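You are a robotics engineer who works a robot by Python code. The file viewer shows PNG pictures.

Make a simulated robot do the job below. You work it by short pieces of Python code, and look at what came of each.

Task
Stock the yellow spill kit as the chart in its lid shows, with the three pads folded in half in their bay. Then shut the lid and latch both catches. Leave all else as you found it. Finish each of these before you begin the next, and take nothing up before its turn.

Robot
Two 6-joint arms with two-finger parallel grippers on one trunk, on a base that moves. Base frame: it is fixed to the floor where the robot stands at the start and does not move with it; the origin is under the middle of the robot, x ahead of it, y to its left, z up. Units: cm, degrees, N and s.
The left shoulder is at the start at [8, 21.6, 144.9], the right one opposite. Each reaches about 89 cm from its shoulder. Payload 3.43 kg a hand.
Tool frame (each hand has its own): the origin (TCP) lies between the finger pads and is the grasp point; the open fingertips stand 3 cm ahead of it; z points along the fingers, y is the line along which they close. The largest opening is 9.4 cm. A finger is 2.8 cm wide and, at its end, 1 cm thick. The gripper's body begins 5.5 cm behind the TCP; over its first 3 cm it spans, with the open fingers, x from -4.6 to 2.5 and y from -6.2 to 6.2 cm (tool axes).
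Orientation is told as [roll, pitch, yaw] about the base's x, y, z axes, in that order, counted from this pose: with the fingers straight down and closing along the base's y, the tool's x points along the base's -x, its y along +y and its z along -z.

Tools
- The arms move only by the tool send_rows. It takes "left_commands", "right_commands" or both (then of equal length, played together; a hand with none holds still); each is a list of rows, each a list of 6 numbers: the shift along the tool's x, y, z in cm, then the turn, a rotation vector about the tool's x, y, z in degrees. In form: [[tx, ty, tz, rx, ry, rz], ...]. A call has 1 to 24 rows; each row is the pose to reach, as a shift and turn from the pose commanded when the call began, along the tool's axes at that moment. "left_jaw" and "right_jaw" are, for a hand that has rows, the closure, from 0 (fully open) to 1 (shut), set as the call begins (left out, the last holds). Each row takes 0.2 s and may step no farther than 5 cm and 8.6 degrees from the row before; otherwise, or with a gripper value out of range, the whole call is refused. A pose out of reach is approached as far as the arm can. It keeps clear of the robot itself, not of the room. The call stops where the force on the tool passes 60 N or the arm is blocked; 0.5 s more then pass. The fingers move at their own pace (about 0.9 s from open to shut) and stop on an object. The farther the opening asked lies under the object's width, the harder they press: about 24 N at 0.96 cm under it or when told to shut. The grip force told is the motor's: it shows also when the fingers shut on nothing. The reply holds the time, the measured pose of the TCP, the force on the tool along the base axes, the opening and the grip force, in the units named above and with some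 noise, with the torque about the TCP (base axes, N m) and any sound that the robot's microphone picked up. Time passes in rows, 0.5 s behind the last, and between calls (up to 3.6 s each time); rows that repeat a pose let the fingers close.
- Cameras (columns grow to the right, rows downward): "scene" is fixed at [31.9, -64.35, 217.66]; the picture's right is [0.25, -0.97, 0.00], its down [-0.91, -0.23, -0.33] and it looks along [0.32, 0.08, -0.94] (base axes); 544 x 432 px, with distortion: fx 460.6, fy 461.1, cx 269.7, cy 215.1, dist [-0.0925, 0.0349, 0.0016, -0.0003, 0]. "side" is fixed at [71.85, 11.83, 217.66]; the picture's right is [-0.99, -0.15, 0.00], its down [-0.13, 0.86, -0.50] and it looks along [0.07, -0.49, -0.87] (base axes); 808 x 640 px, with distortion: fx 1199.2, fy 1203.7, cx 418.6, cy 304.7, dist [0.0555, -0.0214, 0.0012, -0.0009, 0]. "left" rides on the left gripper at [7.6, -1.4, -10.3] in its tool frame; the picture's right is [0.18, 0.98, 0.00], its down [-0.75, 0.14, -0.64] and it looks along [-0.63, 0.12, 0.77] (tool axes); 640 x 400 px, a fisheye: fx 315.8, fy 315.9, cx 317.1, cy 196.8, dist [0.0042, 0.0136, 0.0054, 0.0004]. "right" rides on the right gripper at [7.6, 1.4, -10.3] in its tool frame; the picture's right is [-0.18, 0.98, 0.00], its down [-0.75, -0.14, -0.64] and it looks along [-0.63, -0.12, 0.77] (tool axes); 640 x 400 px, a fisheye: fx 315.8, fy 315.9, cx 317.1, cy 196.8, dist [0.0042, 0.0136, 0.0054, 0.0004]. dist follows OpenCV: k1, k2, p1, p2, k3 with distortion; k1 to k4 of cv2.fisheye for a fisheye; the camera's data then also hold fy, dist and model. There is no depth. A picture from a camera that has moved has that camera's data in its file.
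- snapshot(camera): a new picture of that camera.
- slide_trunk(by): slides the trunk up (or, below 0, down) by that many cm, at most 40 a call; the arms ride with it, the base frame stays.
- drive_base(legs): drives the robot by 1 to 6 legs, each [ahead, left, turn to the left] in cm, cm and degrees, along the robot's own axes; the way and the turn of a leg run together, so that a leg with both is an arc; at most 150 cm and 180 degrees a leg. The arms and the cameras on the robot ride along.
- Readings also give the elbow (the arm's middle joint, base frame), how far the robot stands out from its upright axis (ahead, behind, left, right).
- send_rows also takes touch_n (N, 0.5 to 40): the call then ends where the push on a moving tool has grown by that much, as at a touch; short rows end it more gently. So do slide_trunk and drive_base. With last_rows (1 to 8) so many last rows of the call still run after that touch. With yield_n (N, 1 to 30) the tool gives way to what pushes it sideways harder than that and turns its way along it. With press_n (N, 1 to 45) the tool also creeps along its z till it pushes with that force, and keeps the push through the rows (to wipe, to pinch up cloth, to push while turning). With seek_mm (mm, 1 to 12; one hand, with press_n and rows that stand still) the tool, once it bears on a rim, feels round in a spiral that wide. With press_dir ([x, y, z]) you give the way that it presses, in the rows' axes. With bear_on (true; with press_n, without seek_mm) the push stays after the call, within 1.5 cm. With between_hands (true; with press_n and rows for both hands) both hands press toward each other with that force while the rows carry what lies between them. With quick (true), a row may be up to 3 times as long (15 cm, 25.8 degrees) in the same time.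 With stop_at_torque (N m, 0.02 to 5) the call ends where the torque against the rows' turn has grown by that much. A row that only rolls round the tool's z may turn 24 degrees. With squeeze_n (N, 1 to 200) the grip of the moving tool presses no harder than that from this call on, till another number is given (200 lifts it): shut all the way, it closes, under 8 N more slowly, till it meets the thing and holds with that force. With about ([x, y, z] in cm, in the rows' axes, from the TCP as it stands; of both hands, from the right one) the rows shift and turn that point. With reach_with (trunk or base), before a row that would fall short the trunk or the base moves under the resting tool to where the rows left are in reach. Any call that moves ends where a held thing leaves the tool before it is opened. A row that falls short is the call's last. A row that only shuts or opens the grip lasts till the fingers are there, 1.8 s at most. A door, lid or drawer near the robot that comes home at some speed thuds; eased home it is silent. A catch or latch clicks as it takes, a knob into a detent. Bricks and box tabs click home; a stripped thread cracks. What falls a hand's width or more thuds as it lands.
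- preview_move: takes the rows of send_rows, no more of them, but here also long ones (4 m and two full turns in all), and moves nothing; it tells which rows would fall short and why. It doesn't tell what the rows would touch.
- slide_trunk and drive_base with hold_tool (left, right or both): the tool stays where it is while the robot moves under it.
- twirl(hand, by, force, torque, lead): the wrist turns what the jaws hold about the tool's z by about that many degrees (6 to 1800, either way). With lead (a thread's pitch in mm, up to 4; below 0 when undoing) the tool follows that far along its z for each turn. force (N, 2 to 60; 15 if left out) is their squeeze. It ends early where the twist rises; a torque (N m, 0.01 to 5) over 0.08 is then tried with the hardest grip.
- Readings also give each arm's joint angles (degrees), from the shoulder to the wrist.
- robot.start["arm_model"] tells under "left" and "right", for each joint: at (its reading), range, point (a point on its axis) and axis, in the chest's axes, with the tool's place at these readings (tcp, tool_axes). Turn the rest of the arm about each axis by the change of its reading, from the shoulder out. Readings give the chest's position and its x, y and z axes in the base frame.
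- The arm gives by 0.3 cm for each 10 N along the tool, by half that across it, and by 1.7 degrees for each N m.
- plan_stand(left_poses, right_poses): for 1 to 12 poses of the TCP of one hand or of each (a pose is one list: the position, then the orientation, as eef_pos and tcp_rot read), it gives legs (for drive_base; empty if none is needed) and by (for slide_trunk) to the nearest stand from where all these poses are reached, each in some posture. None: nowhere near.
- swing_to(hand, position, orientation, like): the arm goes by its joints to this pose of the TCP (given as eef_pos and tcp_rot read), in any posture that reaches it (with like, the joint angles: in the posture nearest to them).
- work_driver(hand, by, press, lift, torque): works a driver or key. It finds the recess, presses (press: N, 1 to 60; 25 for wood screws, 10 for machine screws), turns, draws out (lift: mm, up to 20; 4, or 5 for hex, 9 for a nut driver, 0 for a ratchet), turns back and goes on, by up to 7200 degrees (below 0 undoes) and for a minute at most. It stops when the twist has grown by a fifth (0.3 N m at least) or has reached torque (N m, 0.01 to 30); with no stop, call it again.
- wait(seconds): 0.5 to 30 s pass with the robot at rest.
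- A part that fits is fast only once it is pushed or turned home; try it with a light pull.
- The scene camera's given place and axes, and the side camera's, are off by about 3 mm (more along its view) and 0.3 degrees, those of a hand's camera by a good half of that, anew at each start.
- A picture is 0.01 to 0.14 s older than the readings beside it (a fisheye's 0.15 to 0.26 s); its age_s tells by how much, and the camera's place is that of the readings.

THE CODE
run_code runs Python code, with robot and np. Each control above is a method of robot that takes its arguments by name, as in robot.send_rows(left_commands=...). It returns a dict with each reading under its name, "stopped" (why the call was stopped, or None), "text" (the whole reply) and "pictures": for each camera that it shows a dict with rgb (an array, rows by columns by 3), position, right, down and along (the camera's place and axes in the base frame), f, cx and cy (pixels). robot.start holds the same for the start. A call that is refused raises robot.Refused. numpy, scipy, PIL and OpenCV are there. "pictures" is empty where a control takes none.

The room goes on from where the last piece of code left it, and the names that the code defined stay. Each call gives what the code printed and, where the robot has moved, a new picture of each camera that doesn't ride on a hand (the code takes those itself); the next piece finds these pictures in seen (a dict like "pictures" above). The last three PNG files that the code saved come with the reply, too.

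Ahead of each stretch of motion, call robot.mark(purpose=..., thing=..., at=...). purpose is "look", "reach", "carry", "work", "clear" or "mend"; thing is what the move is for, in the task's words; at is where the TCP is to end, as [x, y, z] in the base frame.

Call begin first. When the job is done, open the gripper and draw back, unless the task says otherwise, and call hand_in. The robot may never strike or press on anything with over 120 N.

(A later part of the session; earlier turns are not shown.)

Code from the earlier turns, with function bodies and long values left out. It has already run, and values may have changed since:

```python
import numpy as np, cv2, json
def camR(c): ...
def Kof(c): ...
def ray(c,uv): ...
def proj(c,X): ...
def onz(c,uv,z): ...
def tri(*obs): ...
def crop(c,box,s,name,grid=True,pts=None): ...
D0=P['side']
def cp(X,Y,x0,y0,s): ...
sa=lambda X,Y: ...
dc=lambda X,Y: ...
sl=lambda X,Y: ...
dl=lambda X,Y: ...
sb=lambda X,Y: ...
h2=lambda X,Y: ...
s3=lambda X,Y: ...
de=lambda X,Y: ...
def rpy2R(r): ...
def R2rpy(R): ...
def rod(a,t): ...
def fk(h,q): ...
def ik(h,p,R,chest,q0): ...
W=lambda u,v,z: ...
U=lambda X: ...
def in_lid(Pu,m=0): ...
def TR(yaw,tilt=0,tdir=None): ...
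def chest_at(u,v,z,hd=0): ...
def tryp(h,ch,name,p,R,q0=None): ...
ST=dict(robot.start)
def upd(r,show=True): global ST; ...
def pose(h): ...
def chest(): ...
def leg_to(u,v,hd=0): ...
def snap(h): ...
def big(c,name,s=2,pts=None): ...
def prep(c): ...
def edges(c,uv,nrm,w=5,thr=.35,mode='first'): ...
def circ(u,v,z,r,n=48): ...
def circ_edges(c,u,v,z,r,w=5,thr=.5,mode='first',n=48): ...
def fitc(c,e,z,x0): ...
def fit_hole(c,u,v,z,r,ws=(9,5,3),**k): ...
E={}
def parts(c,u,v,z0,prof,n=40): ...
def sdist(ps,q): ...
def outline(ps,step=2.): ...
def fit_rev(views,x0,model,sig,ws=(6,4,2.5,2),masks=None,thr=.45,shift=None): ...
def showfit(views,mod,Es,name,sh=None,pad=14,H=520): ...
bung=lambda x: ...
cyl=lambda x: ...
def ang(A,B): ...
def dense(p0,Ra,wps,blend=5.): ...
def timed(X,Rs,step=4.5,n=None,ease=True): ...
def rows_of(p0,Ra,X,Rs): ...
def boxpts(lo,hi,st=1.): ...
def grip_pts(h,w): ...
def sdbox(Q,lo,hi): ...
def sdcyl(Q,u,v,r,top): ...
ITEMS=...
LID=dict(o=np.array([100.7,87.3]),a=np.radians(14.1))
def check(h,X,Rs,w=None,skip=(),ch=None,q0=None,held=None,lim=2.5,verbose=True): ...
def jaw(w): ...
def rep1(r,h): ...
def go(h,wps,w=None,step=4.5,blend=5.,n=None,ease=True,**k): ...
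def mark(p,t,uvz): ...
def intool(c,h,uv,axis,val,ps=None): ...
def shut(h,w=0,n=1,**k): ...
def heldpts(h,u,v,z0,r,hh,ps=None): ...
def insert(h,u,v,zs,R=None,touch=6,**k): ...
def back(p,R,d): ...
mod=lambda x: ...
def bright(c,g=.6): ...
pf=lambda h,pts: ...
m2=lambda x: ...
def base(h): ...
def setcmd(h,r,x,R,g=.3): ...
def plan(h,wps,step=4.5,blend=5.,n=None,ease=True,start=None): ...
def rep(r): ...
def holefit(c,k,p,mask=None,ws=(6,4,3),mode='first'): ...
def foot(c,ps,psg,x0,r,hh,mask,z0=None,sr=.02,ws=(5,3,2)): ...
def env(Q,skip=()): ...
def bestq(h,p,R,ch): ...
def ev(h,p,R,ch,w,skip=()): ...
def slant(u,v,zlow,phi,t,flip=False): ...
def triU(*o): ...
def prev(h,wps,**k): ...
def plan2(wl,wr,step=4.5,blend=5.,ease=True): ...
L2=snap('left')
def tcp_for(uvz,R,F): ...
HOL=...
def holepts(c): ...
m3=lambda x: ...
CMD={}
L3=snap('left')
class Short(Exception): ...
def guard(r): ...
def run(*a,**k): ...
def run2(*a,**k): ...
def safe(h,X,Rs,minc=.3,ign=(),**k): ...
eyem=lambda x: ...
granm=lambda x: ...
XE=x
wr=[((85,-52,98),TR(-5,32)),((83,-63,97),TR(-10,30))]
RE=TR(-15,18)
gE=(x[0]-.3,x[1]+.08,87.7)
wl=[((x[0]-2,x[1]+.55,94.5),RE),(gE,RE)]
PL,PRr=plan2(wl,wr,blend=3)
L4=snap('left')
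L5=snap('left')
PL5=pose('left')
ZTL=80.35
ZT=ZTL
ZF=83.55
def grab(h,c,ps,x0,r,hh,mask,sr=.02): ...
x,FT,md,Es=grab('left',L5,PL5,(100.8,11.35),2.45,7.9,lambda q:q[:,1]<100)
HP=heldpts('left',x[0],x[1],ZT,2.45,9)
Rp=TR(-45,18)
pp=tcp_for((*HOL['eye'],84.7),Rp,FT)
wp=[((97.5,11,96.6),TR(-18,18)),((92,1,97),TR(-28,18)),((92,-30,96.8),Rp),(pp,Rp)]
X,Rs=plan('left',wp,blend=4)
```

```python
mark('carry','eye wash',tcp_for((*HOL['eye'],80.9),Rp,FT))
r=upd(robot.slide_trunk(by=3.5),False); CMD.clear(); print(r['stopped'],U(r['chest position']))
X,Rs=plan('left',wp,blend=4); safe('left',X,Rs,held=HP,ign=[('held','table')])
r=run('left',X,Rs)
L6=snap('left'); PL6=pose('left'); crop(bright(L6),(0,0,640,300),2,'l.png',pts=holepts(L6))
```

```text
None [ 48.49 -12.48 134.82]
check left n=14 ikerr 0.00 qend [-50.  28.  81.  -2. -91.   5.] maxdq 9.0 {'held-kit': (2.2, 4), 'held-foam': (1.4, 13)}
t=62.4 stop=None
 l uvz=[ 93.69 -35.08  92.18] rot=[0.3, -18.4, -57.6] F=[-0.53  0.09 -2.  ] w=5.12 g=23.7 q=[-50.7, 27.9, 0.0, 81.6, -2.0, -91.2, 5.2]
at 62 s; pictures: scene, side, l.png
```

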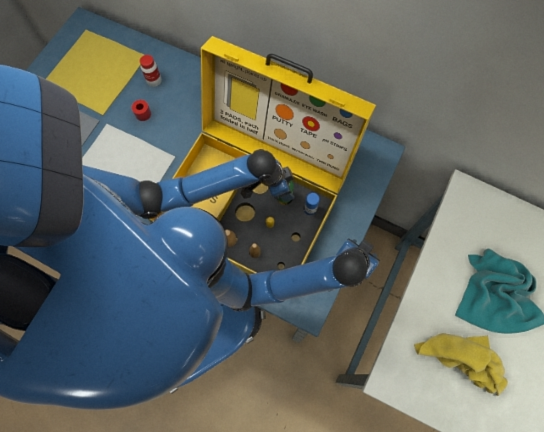

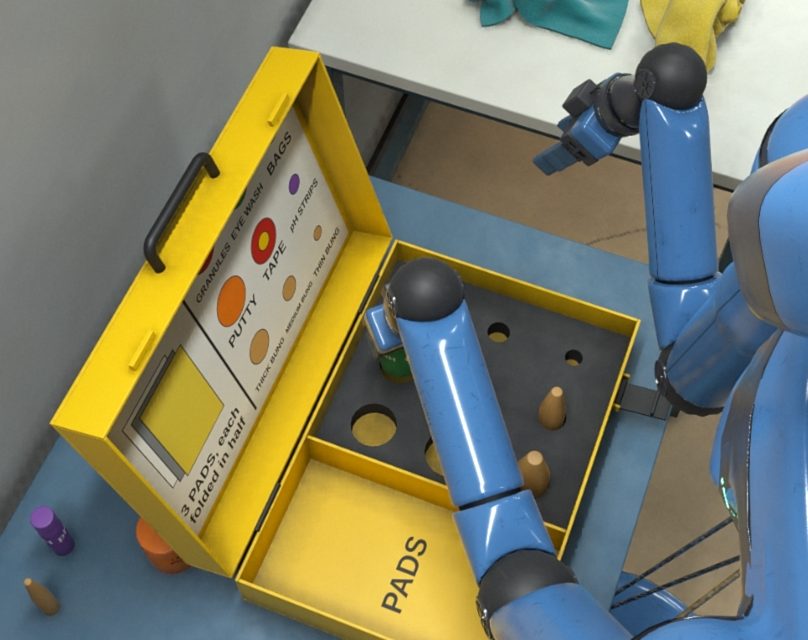

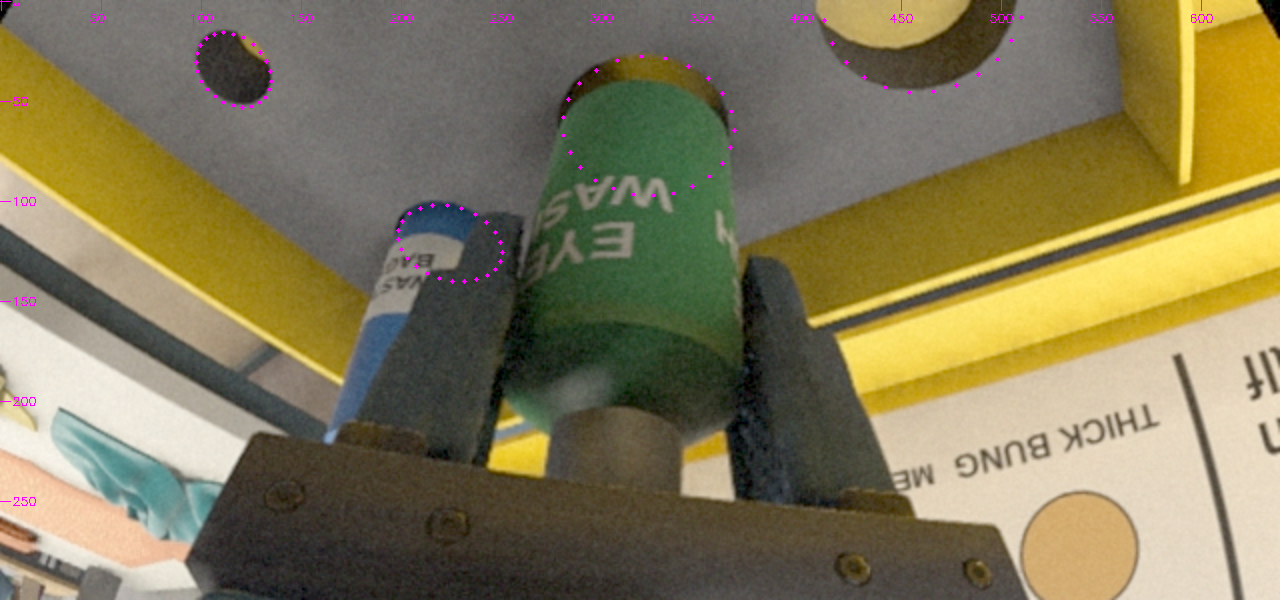

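```python
def carry_pt(c0,c1,X): return c1['position']+camR(c1).T@(camR(c0)@(X-c0['position']))
F5=W(x[0],x[1],ZT); f=U(carry_pt(L5,L6,F5)); print('foot',f)
for k in('ph','gran'): print(k,holefit(L6,k,HOL[k],ws=(4,3,2))[:2])
hq,m,e=holefit(L6,'eye',HOL['eye'],mask=lambda e:e[:,1]<58,ws=(4,3,2)); print('eye',hq,m,len(e))
x2,z,md,Es=foot(L6,PL6,PL5,f[:2],2.43,3,lambda q:q[:,1]<90,ws=(3,2,2),sr=.003); print(x2,z)
crop(bright(L6),(260,10,390,110),8,'a.png',pts=np.vstack([e,proj(L6,circ(*f,2.43,40))]))
D1=seen['side']; hD=fitc(D0,E['eye','D'],83.3,[94.2,-35.4,2.5])[0]; print(hD)
crop(D1,(365,325,435,395),12,'b.png',pts=np.vstack([E['eye','D'][::3],proj(D1,circ(hD[0],hD[1],83.3+f[2]-ZF,2.43,60))]))
```

```text
foot [ 93.7  -35.34  84.81]
ph (array([ 83.79, -43.99]), np.float64(0.017852965105646268))
gran (array([ 93.65, -26.66]), np.float64(0.013579836750111651))
eye [ 93.73 -35.4 ] 0.012572257929293063 42
[ 93.69 -35.33   2.43] 84.81
[ 94.22 -35.4    2.55]
at 62 s; pictures: a.png, b.png
```

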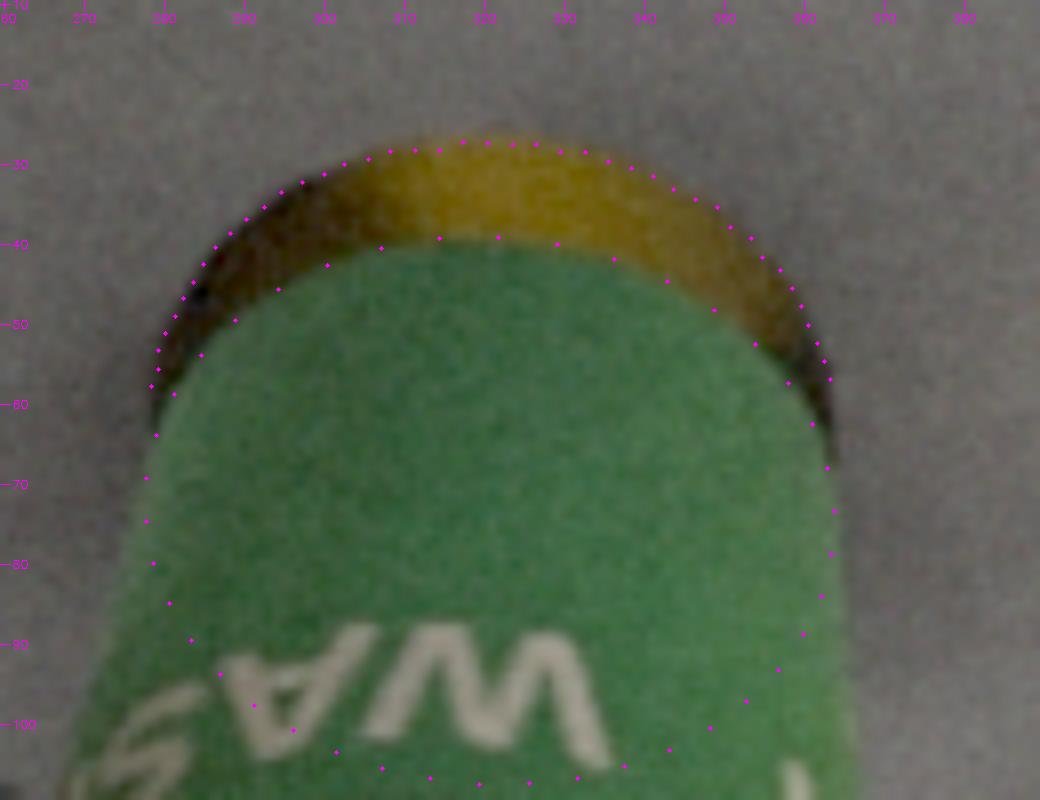

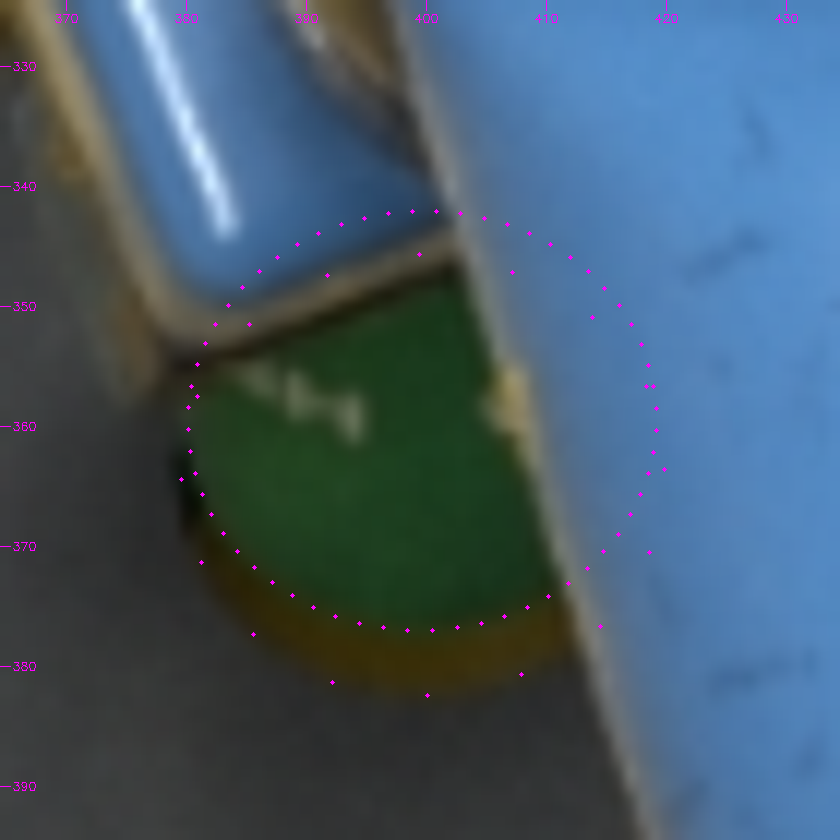

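```python
def lower(h,d,zrim,zend,touch=7):
    p,R=base(h); t=U(p)[:2]+d; z0=U(p)[2]
    zs=[min(z0-.15,max(zrim+.6,z0-.8))]; 
    while zs[-1]>zend+.05: zs.append(max(zend,zs[-1]-.85))
    return insert(h,t[0],t[1],zs,R=R,touch=touch)
zg=U(PL5[0])[2]
r=lower('left',np.array([.02,-.07]),zg+3.2,zg+.45)
```

```text
t=64.4 stop=None
 l uvz=[ 93.75 -35.1   88.21] rot=[0.2, -18.4, -57.6] F=[ 0.2  -0.88 -0.7 ] w=5.12 g=23.7 q=[-50.6, 26.8, 0.0, 76.2, -1.9, -84.7, 5.4]
at 64 s; pictures: scene, side
```

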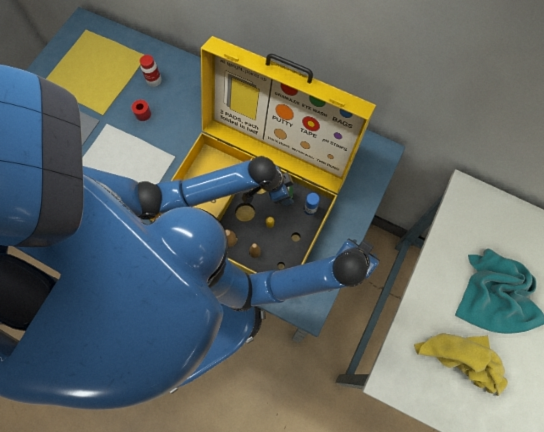

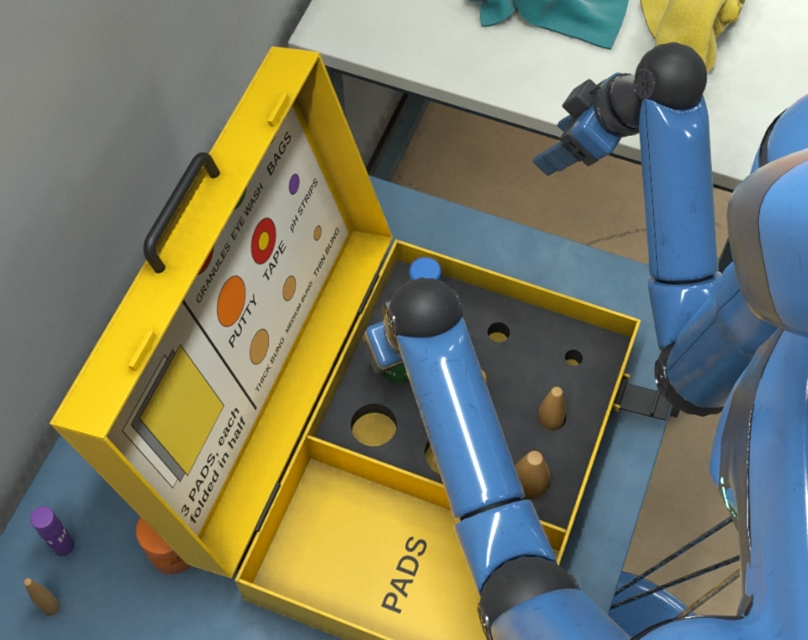

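```python
ITEMS['eye']=(93.75,-35.4,2.45,89.2); ITEMS['eyecap']=(93.75,-35.4,1.4,92)
ITEMS['tape']=(100.3,22.2,2.7,85.2); ITEMS['gran']=(114.1,26.3,2.7,92.1)
RG=TR(5,18)
wp=[((92.3,-33.7,96.5),Rp),((91,-4,98),TR(-25,20)),((102,19,97.5),RG),((110.5,26,96.3),RG)]
X,Rs=plan('left',wp,blend=6); safe('left',X,Rs,w=7.2)
mark('clear','eye wash',(92.3,-33.7,96.5)); shut('left',7.2)
mark('reach','granules',(114,26.3,88.3))
r=run('left',X,Rs)
L7=snap('left'); big(L7,'l.png')
x,Es,sh=fit_rev([L7],[114.2,26.4,ZT,2.68,8.65,2.22,11.6],granm,np.array([1,1,.005,.2,1,.3,1]),ws=(8,5,3,2)); print('gran',x); XG=x
showfit([L7],granm(x),Es,'c.png')
```

```text
check left n=18 ikerr 0.00 qend [ 19.  29.  88.   4. -99. -13.] maxdq 10.0 {'fing-kit': (1.9, 0), 'fing-lid': (2.4, 0), 'fing-eye': (0.9, 0), 'fing-eyecap': (1.8, 1), 'fing-gran': (2.1, 17)}
t=65.1 stop=None
 l uvz=[ 93.78 -35.14  88.19] rot=[0.3, -17.9, -57.6] F=[-0.01 -0.41  1.1 ] w=7.21 g=0.1 q=[-50.6, 27.2, 0.0, 75.6, -2.0, -85.0, 5.4]
t=69.5 stop=None
 l uvz=[110.61  25.97  96.35] rot=[0.0, -17.7, -8.0] F=[ 0.28 -1.27  0.7 ] w=7.21 g=0.1 q=[18.7, 28.9, 0.0, 87.9, 4.4, -99.6, -12.8]
gran [114.02  26.3   80.35   2.72   7.75   2.25  11.38]
at 70 s; pictures: scene, side, l.png, c.png
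```

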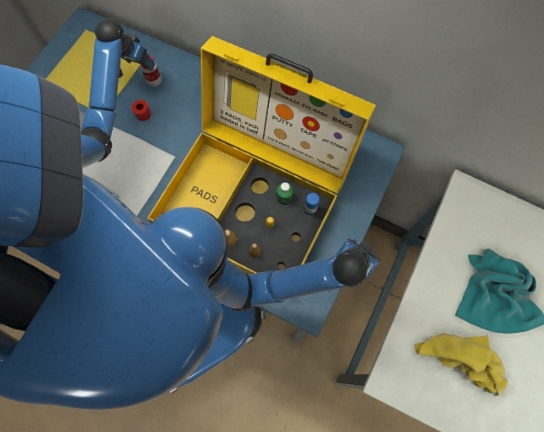

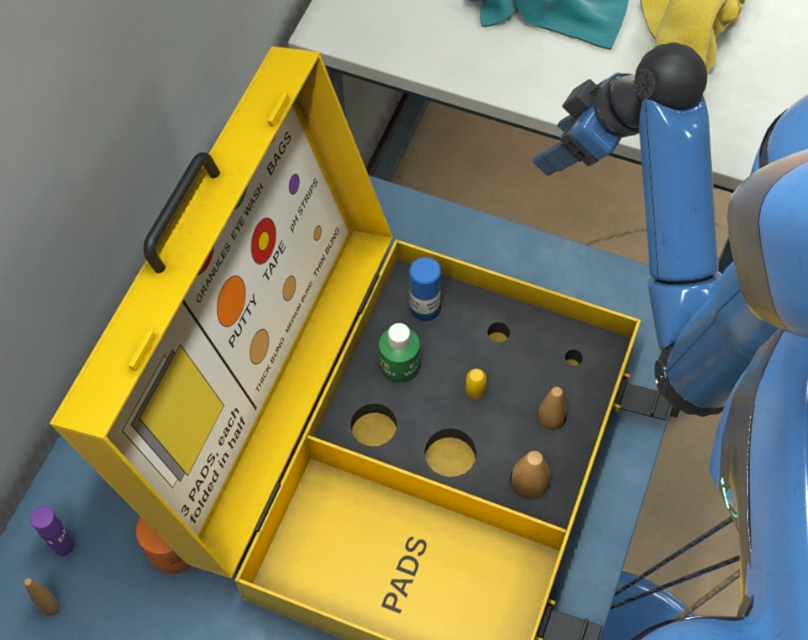

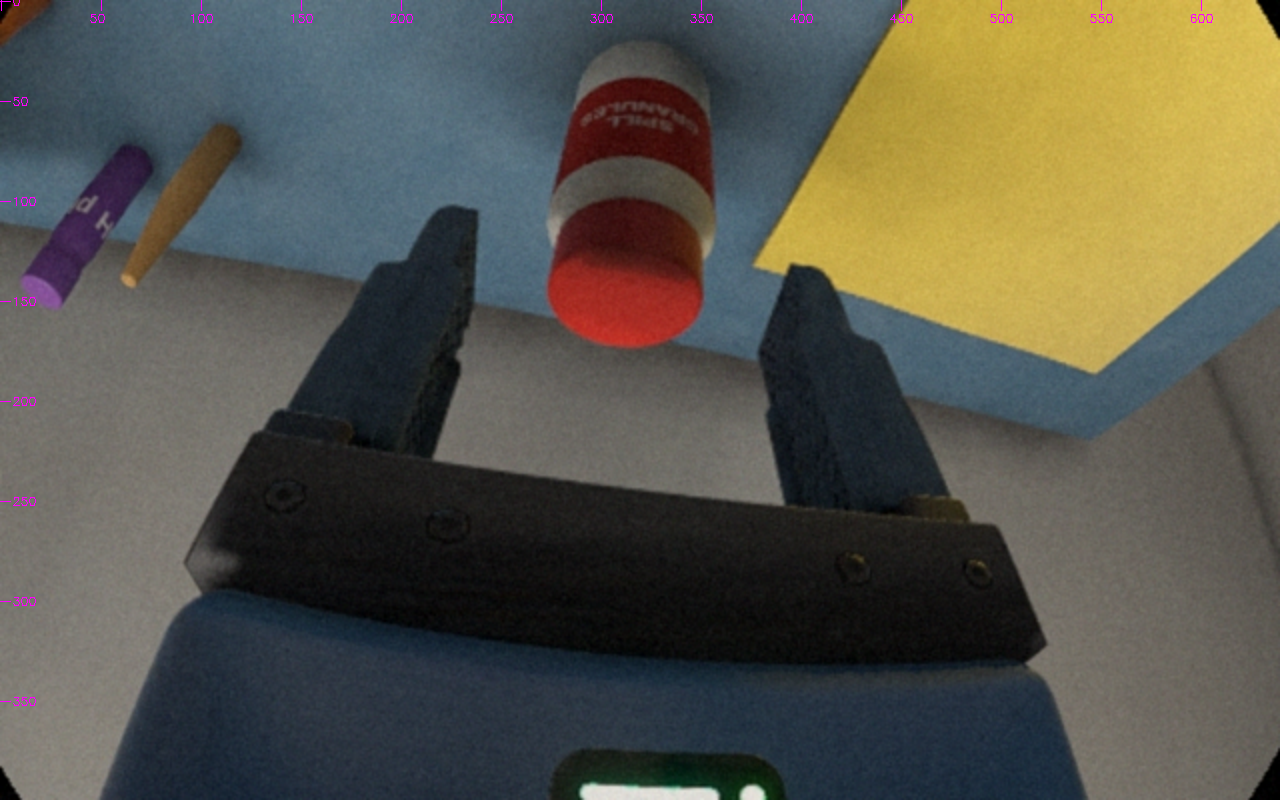

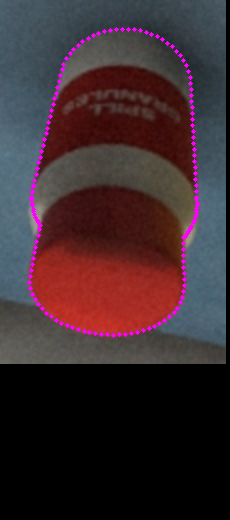

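```python
gG=(113.65,26.42,88.1)
X,Rs=plan('left',[((112.9,26.35,92.5),RG),(gG,RG)],step=3.5,blend=2); safe('left',X,Rs,w=7.2)
r=run('left',X,Rs); r=shut('left',0)
L8=snap('left'); PL8=pose('left')
x,FT,md,Es=grab('left',L8,PL8,(114,26.3),2.68,8,lambda q:q[:,1]<95,sr=.01); F8=W(x[0],x[1],ZT)
showfit([L8],md,Es,'a.png')
assert 5.2<ST['left_grip_width']<5.9
HP=heldpts('left',x[0],x[1],ZT,2.7,11.4); ITEMS.pop('gran')
Rp=TR(-42,18); pp=tcp_for((93.68,-26.62,84.7),Rp,FT)
wp=[((108,23.5,97),RG),((92.5,6,97.6),TR(-22,18)),((92,-23,97.2),Rp),(pp,Rp)]
X,Rs=plan('left',wp,blend=4.5); safe('left',X,Rs,held=HP,ign=[('held','table')])
mark('carry','granules',tcp_for((93.68,-26.62,80.9),Rp,FT))
r=run('left',X,Rs)
L9=snap('left'); PL9=pose('left'); crop(bright(L9),(0,0,640,300),2,'l.png',pts=holepts(L9))
```

```text
check left n=4 ikerr 0.00 qend [ 18.  31.  69.   4. -83. -13.] maxdq 7.0 {'fing-gran': (0.7, 2), 'body-gran': (1.1, 3)}
t=70.9 stop=None
 l uvz=[113.68  26.29  88.06] rot=[0.1, -18.1, -7.6] F=[ 0.75 -1.06  1.1 ] w=7.21 g=0.0 q=[17.9, 30.8, 0.0, 69.5, 3.9, -82.6, -12.8]
t=71.9 stop=None
 l uvz=[113.7   26.3   88.03] rot=[0.0, -17.9, -7.6] F=[-0.48 -0.62  1.8 ] w=5.65 g=23.8 q=[17.9, 30.9, 0.0, 69.2, 4.0, -82.6, -12.8]
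foot [114.02  26.16   2.7 ] in tool [ 2.07 -0.16  7.4 ]
check left n=17 ikerr 0.00 qend [-44.  18.  97.  -1. -97.   2.] maxdq 10.0 {'held-table': (1.9, 0), 'held-kit': (1.5, 15), 'held-foam': (1.4, 16)}
t=75.8 stop=None
 l uvz=[ 93.59 -26.29  92.36] rot=[0.1, -18.0, -54.9] F=[-0.21 -0.46 -0.5 ] w=5.65 g=23.9 q=[-43.9, 18.1, 0.0, 97.5, -0.6, -97.5, 1.4]
at 76 s; pictures: scene, side, a.png, l.png
```

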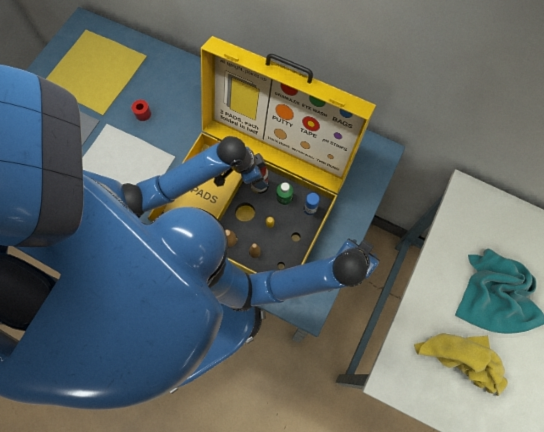

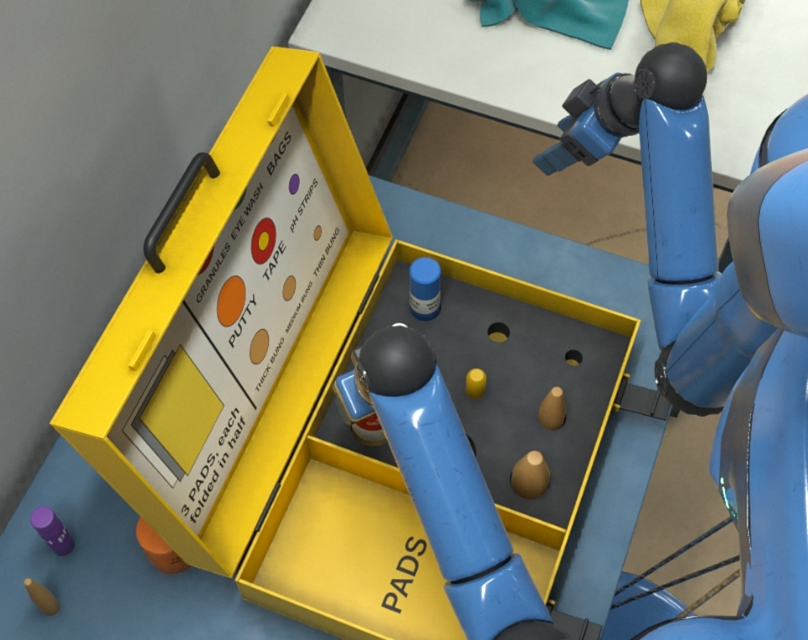

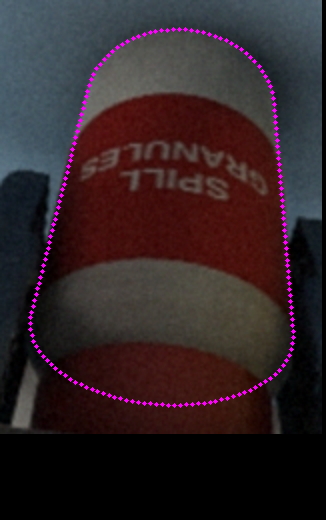

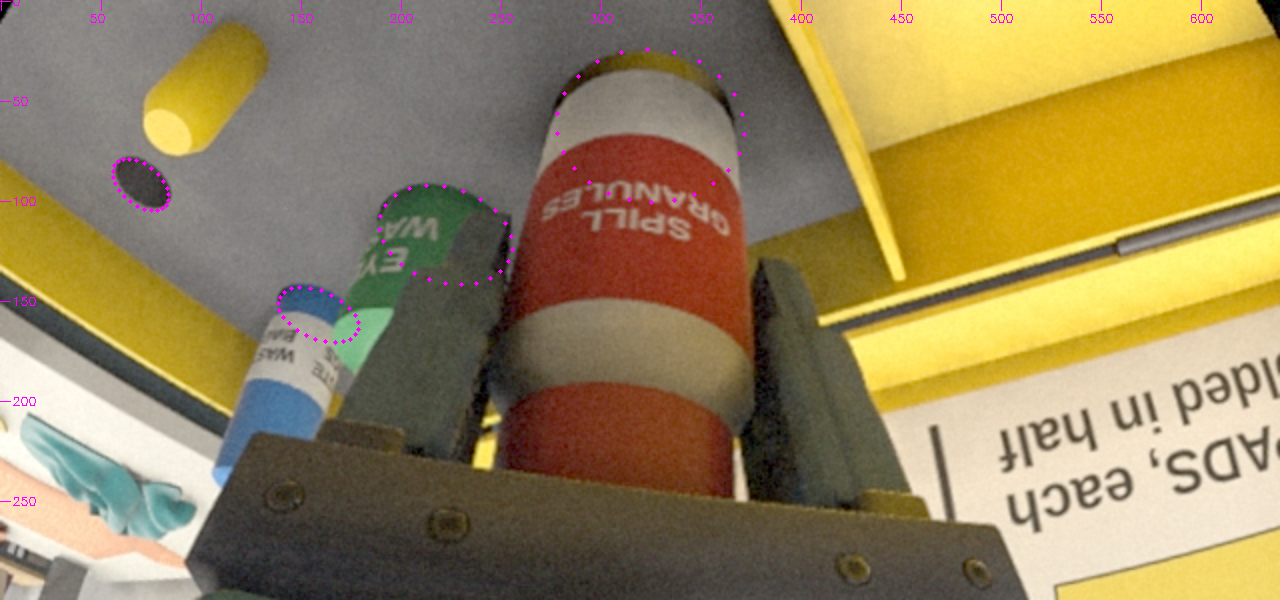

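```python
f=U(carry_pt(L8,L9,F8)); print('foot',f)
hq,m,e=holefit(L9,'gran',(93.68,-26.62),mask=lambda e:e[:,1]<50,ws=(4,3,2)); print('gran',hq,m,len(e))
print('ph',holefit(L9,'ph',HOL['ph'],ws=(4,3,2))[:2])
pegm=lambda x:(x[0],x[1],ZF,[(0,x[2]),(x[3],x[2]),(x[4],x[5])])
xp,Es,sh=fit_rev([L9],[83.8,-35.3,1.2,3.7,4.5,.8],pegm,np.array([1,1,.3,1,1,.3]),ws=(8,5,3,2)); print('peg',xp); XP=xp
showfit([L9],pegm(xp),Es,'b.png')
crop(bright(L9),(260,10,390,110),8,'a.png',pts=np.vstack([e,proj(L9,circ(*f,2.7,40))]))
d=hq-f[:2]; print(d); zg=U(PL8[0])[2]
if np.abs(d).max()<.25: r=lower('left',d,zg+3.2,zg+.45)
```

```text
foot [ 93.69 -26.63  84.67]
gran [ 93.81 -26.73] 0.01303856255796143 33
ph (array([ 83.86, -43.88]), np.float64(0.0394747919195817))
peg [ 83.89 -35.31   1.15   3.57   4.13   0.79]
[ 0.12 -0.1 ]
t=77.6 stop=None
 l uvz=[ 93.74 -26.44  88.53] rot=[0.1, -18.1, -54.9] F=[ 0.41 -0.93  0.2 ] w=5.65 g=23.6 q=[-44.0, 16.7, 0.0, 92.3, -0.6, -90.9, 1.5]
at 78 s; pictures: scene, side, b.png, a.png
```

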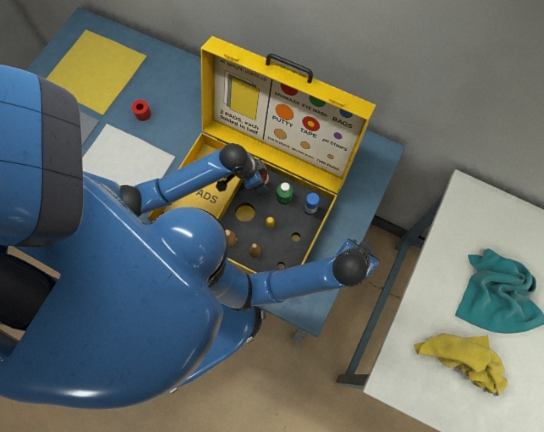

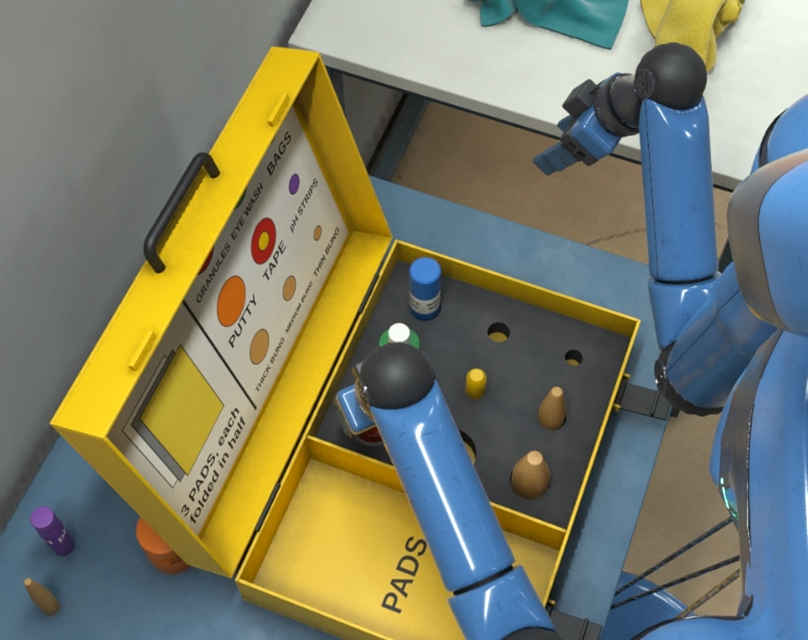

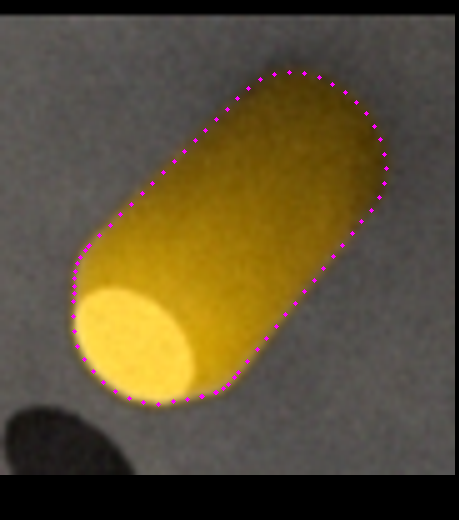

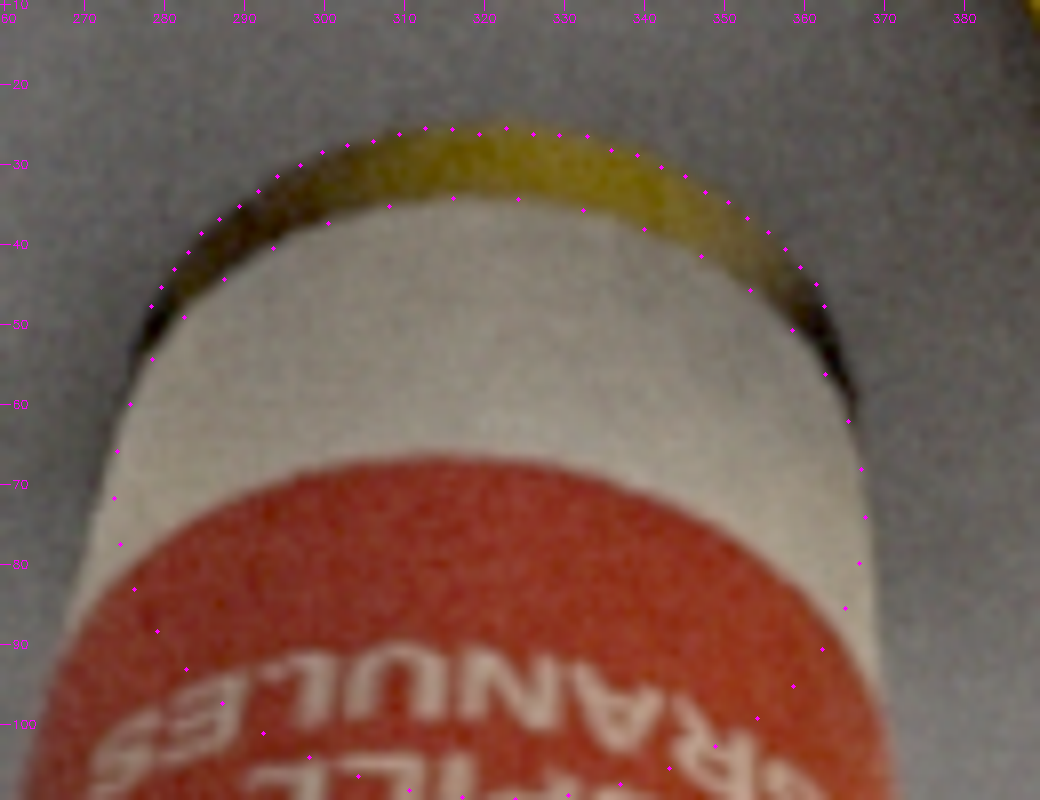

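```python
ITEMS['gran']=(93.8,-26.7,2.7,92.4); ITEMS['peg']=(83.88,-35.3,1.2,87.7)
x,Es,sh=fit_rev([L7,L3,L2],[120,6.3,ZT,.95,4.6,9.5,.4],bung,np.array([1,1,.01,.2,.3,.5,.2]),ws=(8,5,3,2),shift=[False,True,True]); print('thin',x,sh); XTh=x
showfit([L7,L3,L2],bung(x),Es,'a.png',sh)
phm=lambda x:(x[0],x[1],ZT,[(0,x[2]),(x[3],x[2]),(x[3]+.05,x[4]),(x[5],x[4])])
x,Es,sh=fit_rev([L7,D0],[122.5,-.4,1.25,7,1.35,9.3],phm,np.array([1,1,.2,.5,.2,1]),ws=(8,5,3,2),shift=[False,True]); print('ph',x,sh); XPh=x
showfit([L7,D0],phm(x),Es,'b.png',sh)
pum=lambda x:(x[0],x[1],ZT,[(0,x[2]),(x[3],x[2]),(x[3]+.05,x[4]),(x[5],x[4])])
x,Es,sh=fit_rev([L5,D0,L2],[110,-3.8,2.95,4.8,3.1,6.3],pum,np.array([1,1,.2,.5,.2,1]),ws=(8,5,3,2),shift=[False,True,True],masks=[lambda q:(q[:,1]<200),lambda q:(q[:,1]-515>(q[:,0]-139)*1.04+4),lambda q:q[:,0]>172-q[:,1]*.3]); print('putty',x,sh); XPu=x
showfit([L5,D0,L2],pum(x),Es,'c.png',sh)
print('lid corner L front',triU((L5,(72,185)),(L3,(137,98))),'kit corner',triU((L5,(70,177)),(L3,(136,92))))
print('lid corner L back',triU((L3,(167,126)),(L2,(168,12)),(D0,(187,564))))
```

```text
thin [120.11   6.21  80.35   0.96   4.77   9.24   0.44] [[ 0.    0.  ]
 [-1.03 -1.07]
 [-0.17  0.01]]
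ph [122.39  -0.6    1.28   6.65   1.22   9.65] [[-0.   -0.  ]
 [-4.75 -1.37]]
putty [110.05  -4.7    2.95   4.51   3.02   7.44] [[-0.   -0.  ]
 [-4.59 -2.05]
 [-0.7   0.48]]
lid corner L front (array([100.64,  -2.41,  87.78]), [0.06, 0.06]) kit corner (array([100.24,  -2.42,  87.48]), [0.04, 0.04])
lid corner L back (array([106.53,  -2.57,  86.19]), [0.08, 0.23, 0.31])
at 78 s; pictures: a.png, b.png, c.png
```

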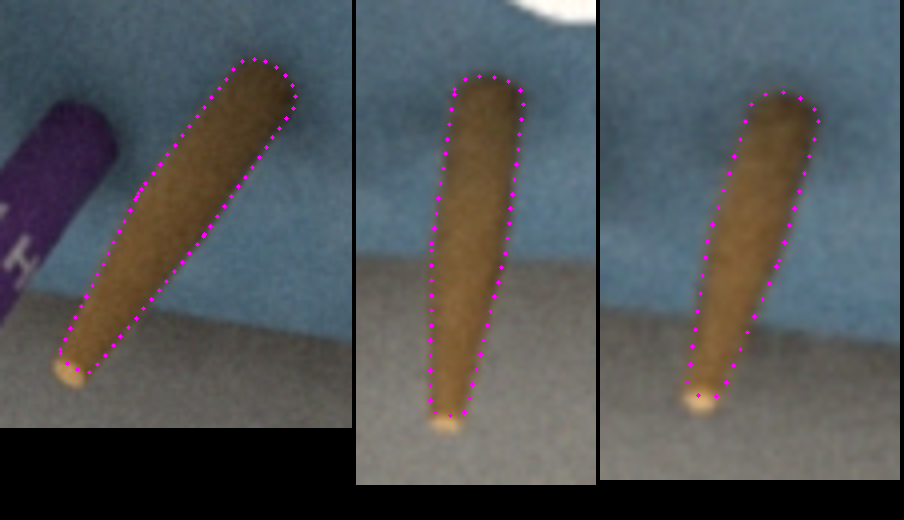

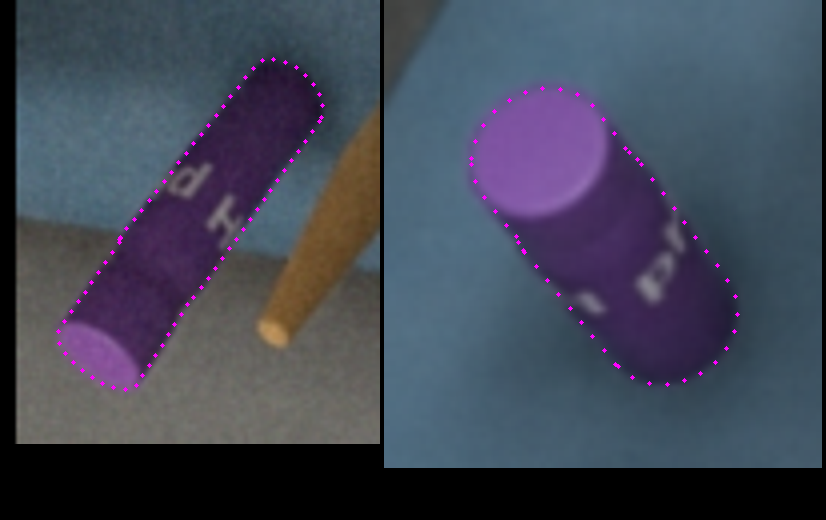

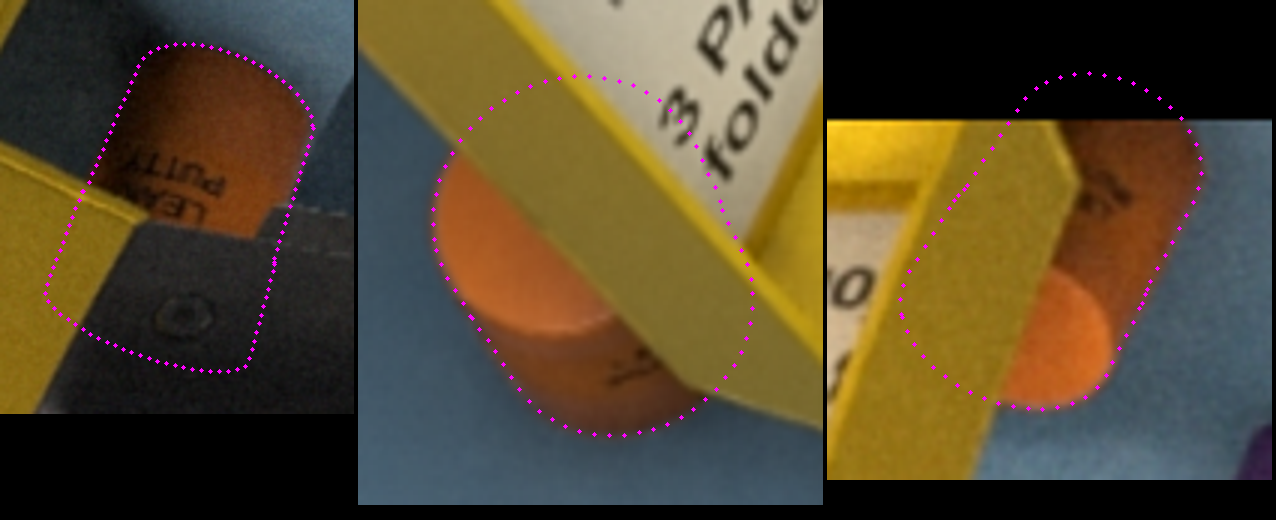

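```python
ITEMS['thin']=(120.1,6.2,1,90); ITEMS['ph']=(122.4,-.6,1.3,90.1); ITEMS['putty']=(110.05,-4.6,3.02,87.8)
LID['o']=np.array([100.64,87.7])
_gp=grip_pts
def grip_pts(h,w):
    G=_gp(h,w); o=w/2; F=np.vstack([boxpts((-1.4,o,0),(1.4,o+1.1,3),.35),boxpts((-1.4,o,-5.5),(1.4,o+1.7,0),.4)]); G['fing']=np.vstack([F,F*[1,-1,1]]); return G
def slant2(u,v,zlow,phi,t,d,flip=False):
    tr=np.radians(t); ph=np.radians(phi)
    return (u-d*np.cos(ph),v-d*np.sin(ph),zlow+3*np.cos(tr)+1.4*np.sin(tr)),TR(phi+180*flip,t,phi)
chC=chest_at(48.5,-5,134.8,-22)
for t in(25,32,40,48):
    for phi in(-110,-120,-130,-140,-150):
        p,R=slant2(110.05,-4.6,83.1,phi,t,3*np.sin(np.radians(t))-.5)
        o=ev('left',p,R,chC,7.0,('putty','thin','ph'))
        if o[1]>-.3: print(t,phi,o)
print('--')
for t in (10,15,20):
    p,R=slant(120.1,6.2,83.1,-10,t); print('thin pick',t,ev('left',p,R,chC,3.6,('thin',)))
    for phi in(-20,-60,-80): p,R=slant(73.85,-44.1,83.7,phi,t); print('   place',phi,ev('left',p,R,chC,3))
    p,R=slant(122.4,-.6,84.5,-45,t); print('ph pick',t,ev('left',p,R,chC,4.4,('thin','ph')))
    for phi in(-60,): p,R=slant(83.85,-44.1,85,phi,t); print('   place',phi,ev('left',p,R,chC,3.8))
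```

```text
25 -130 (np.float64(0.0), -0.2, ('body', 'lid'), [12, 29, 67, 23, -108, -115])
25 -140 (np.float64(0.0), -0.2, ('body', 'lid'), [11, 32, 63, 20, -110, -124])
32 -120 (np.float64(0.0), -0.2, ('fing', 'lid'), [15, 28, 67, 31, -106, -107])
32 -130 (np.float64(0.0), -0.1, ('body', 'lid'), [14, 32, 60, 28, -109, -117])
32 -140 (np.float64(0.0), 0.2, ('body', 'lid'), [13, 36, 54, 25, -110, -126])
32 -150 (np.float64(0.0), 0.4, ('fore', 'lid'), [11, 39, 47, 22, -111, -136])
40 -120 (np.float64(0.0), -0.2, ('fing', 'lid'), [18, 31, 59, 37, -106, -110])
40 -130 (np.float64(0.0), 0.2, ('fing', 'lid'), [16, 36, 51, 34, -108, -120])
40 -140 (np.float64(0.0), 0.7, ('fing', 'lid'), [15, 41, 40, 30, -109, -130])
40 -150 (np.float64(0.0), 1.2, ('fing', 'lid'), [13, 49, 26, 25, -107, -141])
48 -120 (np.float64(0.0), -0.1, ('fing', 'lid'), [20, 34, 50, 43, -106, -114])
48 -130 (np.float64(0.0), 0.3, ('fing', 'lid'), [18, 42, 36, 39, -107, -125])
48 -140 (np.float64(0.32), 0.7, ('fing', 'lid'), [16, 54, 12, 33, -101, -138])
48 -150 (np.float64(1.51), 1.2, ('fing', 'lid'), [14, 55, 12, 28, -103, -144])
--
thin pick 10 (np.float64(0.0), 2.1, ('body', 'ph'), [16, 29, 70, 1, -89, -4])
   place -20 (np.float64(0.0), 1.5, ('body', 'med'), [-61, 34, 63, -9, -93, 62])
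   place -60 (np.float64(0.0), 1.9, ('fing', 'kit'), [-59, 31, 69, -4, -90, 21])
   place -80 (np.float64(0.0), 2.0, ('fing', 'kit'), [-58, 30, 69, 0, -90, 0])
ph pick 10 (np.float64(0.0), 0.8, ('fore', 'lid'), [12, 37, 59, 6, -88, -35])
   place -60 (np.float64(0.0), 2.3, ('body', 'bags'), [-49, 36, 63, -2, -88, 11])
thin pick 15 (np.float64(0.0), 2.2, ('fing', 'ph'), [16, 26, 75, 1, -86, -4])
   place -20 (np.float64(0.0), 1.3, ('body', 'med'), [-63, 32, 65, -14, -91, 64])
   place -60 (np.float64(0.0), 1.9, ('fing', 'kit'), [-60, 28, 73, -6, -87, 22])
   place -80 (np.float64(0.0), 2.0, ('fing', 'kit'), [-58, 27, 74, 0, -86, 0])
ph pick 15 (np.float64(0.0), 1.6, ('fore', 'lid'), [13, 34, 64, 9, -86, -36])
   place -60 (np.float64(0.0), 2.2, ('fing', 'kit'), [-50, 32, 68, -3, -85, 11])
thin pick 20 (np.float64(0.0), 2.2, ('fing', 'ph'), [17, 23, 79, 2, -82, -5])
   place -20 (np.float64(0.0), 1.2, ('body', 'med'), [-65, 31, 67, -18, -89, 65])
   place -60 (np.float64(0.0), 1.8, ('fing', 'kit'), [-61, 25, 77, -8, -83, 22])
   place -80 (np.float64(0.0), 2.0, ('fing', 'kit'), [-58, 24, 78, 0, -82, 0])
ph pick 20 (np.float64(0.0), 2.6, ('fore', 'lid'), [14, 31, 67, 12, -83, -37])
   place -60 (np.float64(0.0), 2.0, ('fing', 'kit'), [-50, 29, 72, -4, -82, 12])
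at 78 s; pictures: none, as the robot has not moved
```

```python
RTp=TR(5,16)
wp=[((92.3,-25.1,97),Rp),((91.5,-2,97.5),TR(-22,20)),((95,18,95),RTp),((98,22.1,90),RTp)]
X,Rs=plan('left',wp,blend=6); safe('left',X,Rs,w=7.2)
mark('clear','granules',(92.3,-25.1,97)); shut('left',7.2)
mark('reach','tape',(100,22.3,84.2))
r=run('left',X,Rs)
L10=snap('left'); big(L10,'l.png')
x,Es,sh=fit_rev([L10],[100.3,22.2,ZT,2.7,4.75],cyl,np.array([1,1,.005,.2,.5]),ws=(8,5,3,2)); print('tape',x); XTa=x
e=circ_edges(L10,x[0],x[1],ZT+x[4],1.3,5,mode='max'); print('bore',fitc(L10,e,ZT+x[4],[x[0],x[1],1.3]))
showfit([L10],cyl(x),Es,'c.png')
```

```text
check left n=15 ikerr 0.00 qend [  19.    7.  109.    4. -100.  -13.] maxdq 8.0 {'fing-kit': (1.1, 0), 'fing-eye': (2.3, 0), 'fing-gran': (0.6, 1), 'fing-tape': (2.2, 14)}
t=78.4 stop=None
 l uvz=[ 93.7  -26.35  88.38] rot=[0.0, -18.1, -54.9] F=[-0.16 -0.65  0.9 ] w=7.15 g=0.1 q=[-43.9, 16.5, 0.0, 92.3, -0.5, -90.7, 1.4]
t=81.9 stop=None
 l uvz=[97.99 22.12 89.98] rot=[-0.1, -15.7, -7.8] F=[-0.25 -0.26  0.  ] w=7.15 g=0.1 q=[19.0, 6.9, 0.0, 108.8, 4.0, -100.5, -13.1]
tape [100.31  22.31  80.35   2.68   4.75]
bore (array([100.3 ,  22.3 ,   1.27]), np.float64(0.007896066943515967))
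at 82 s; pictures: scene, side, l.png, c.png
```

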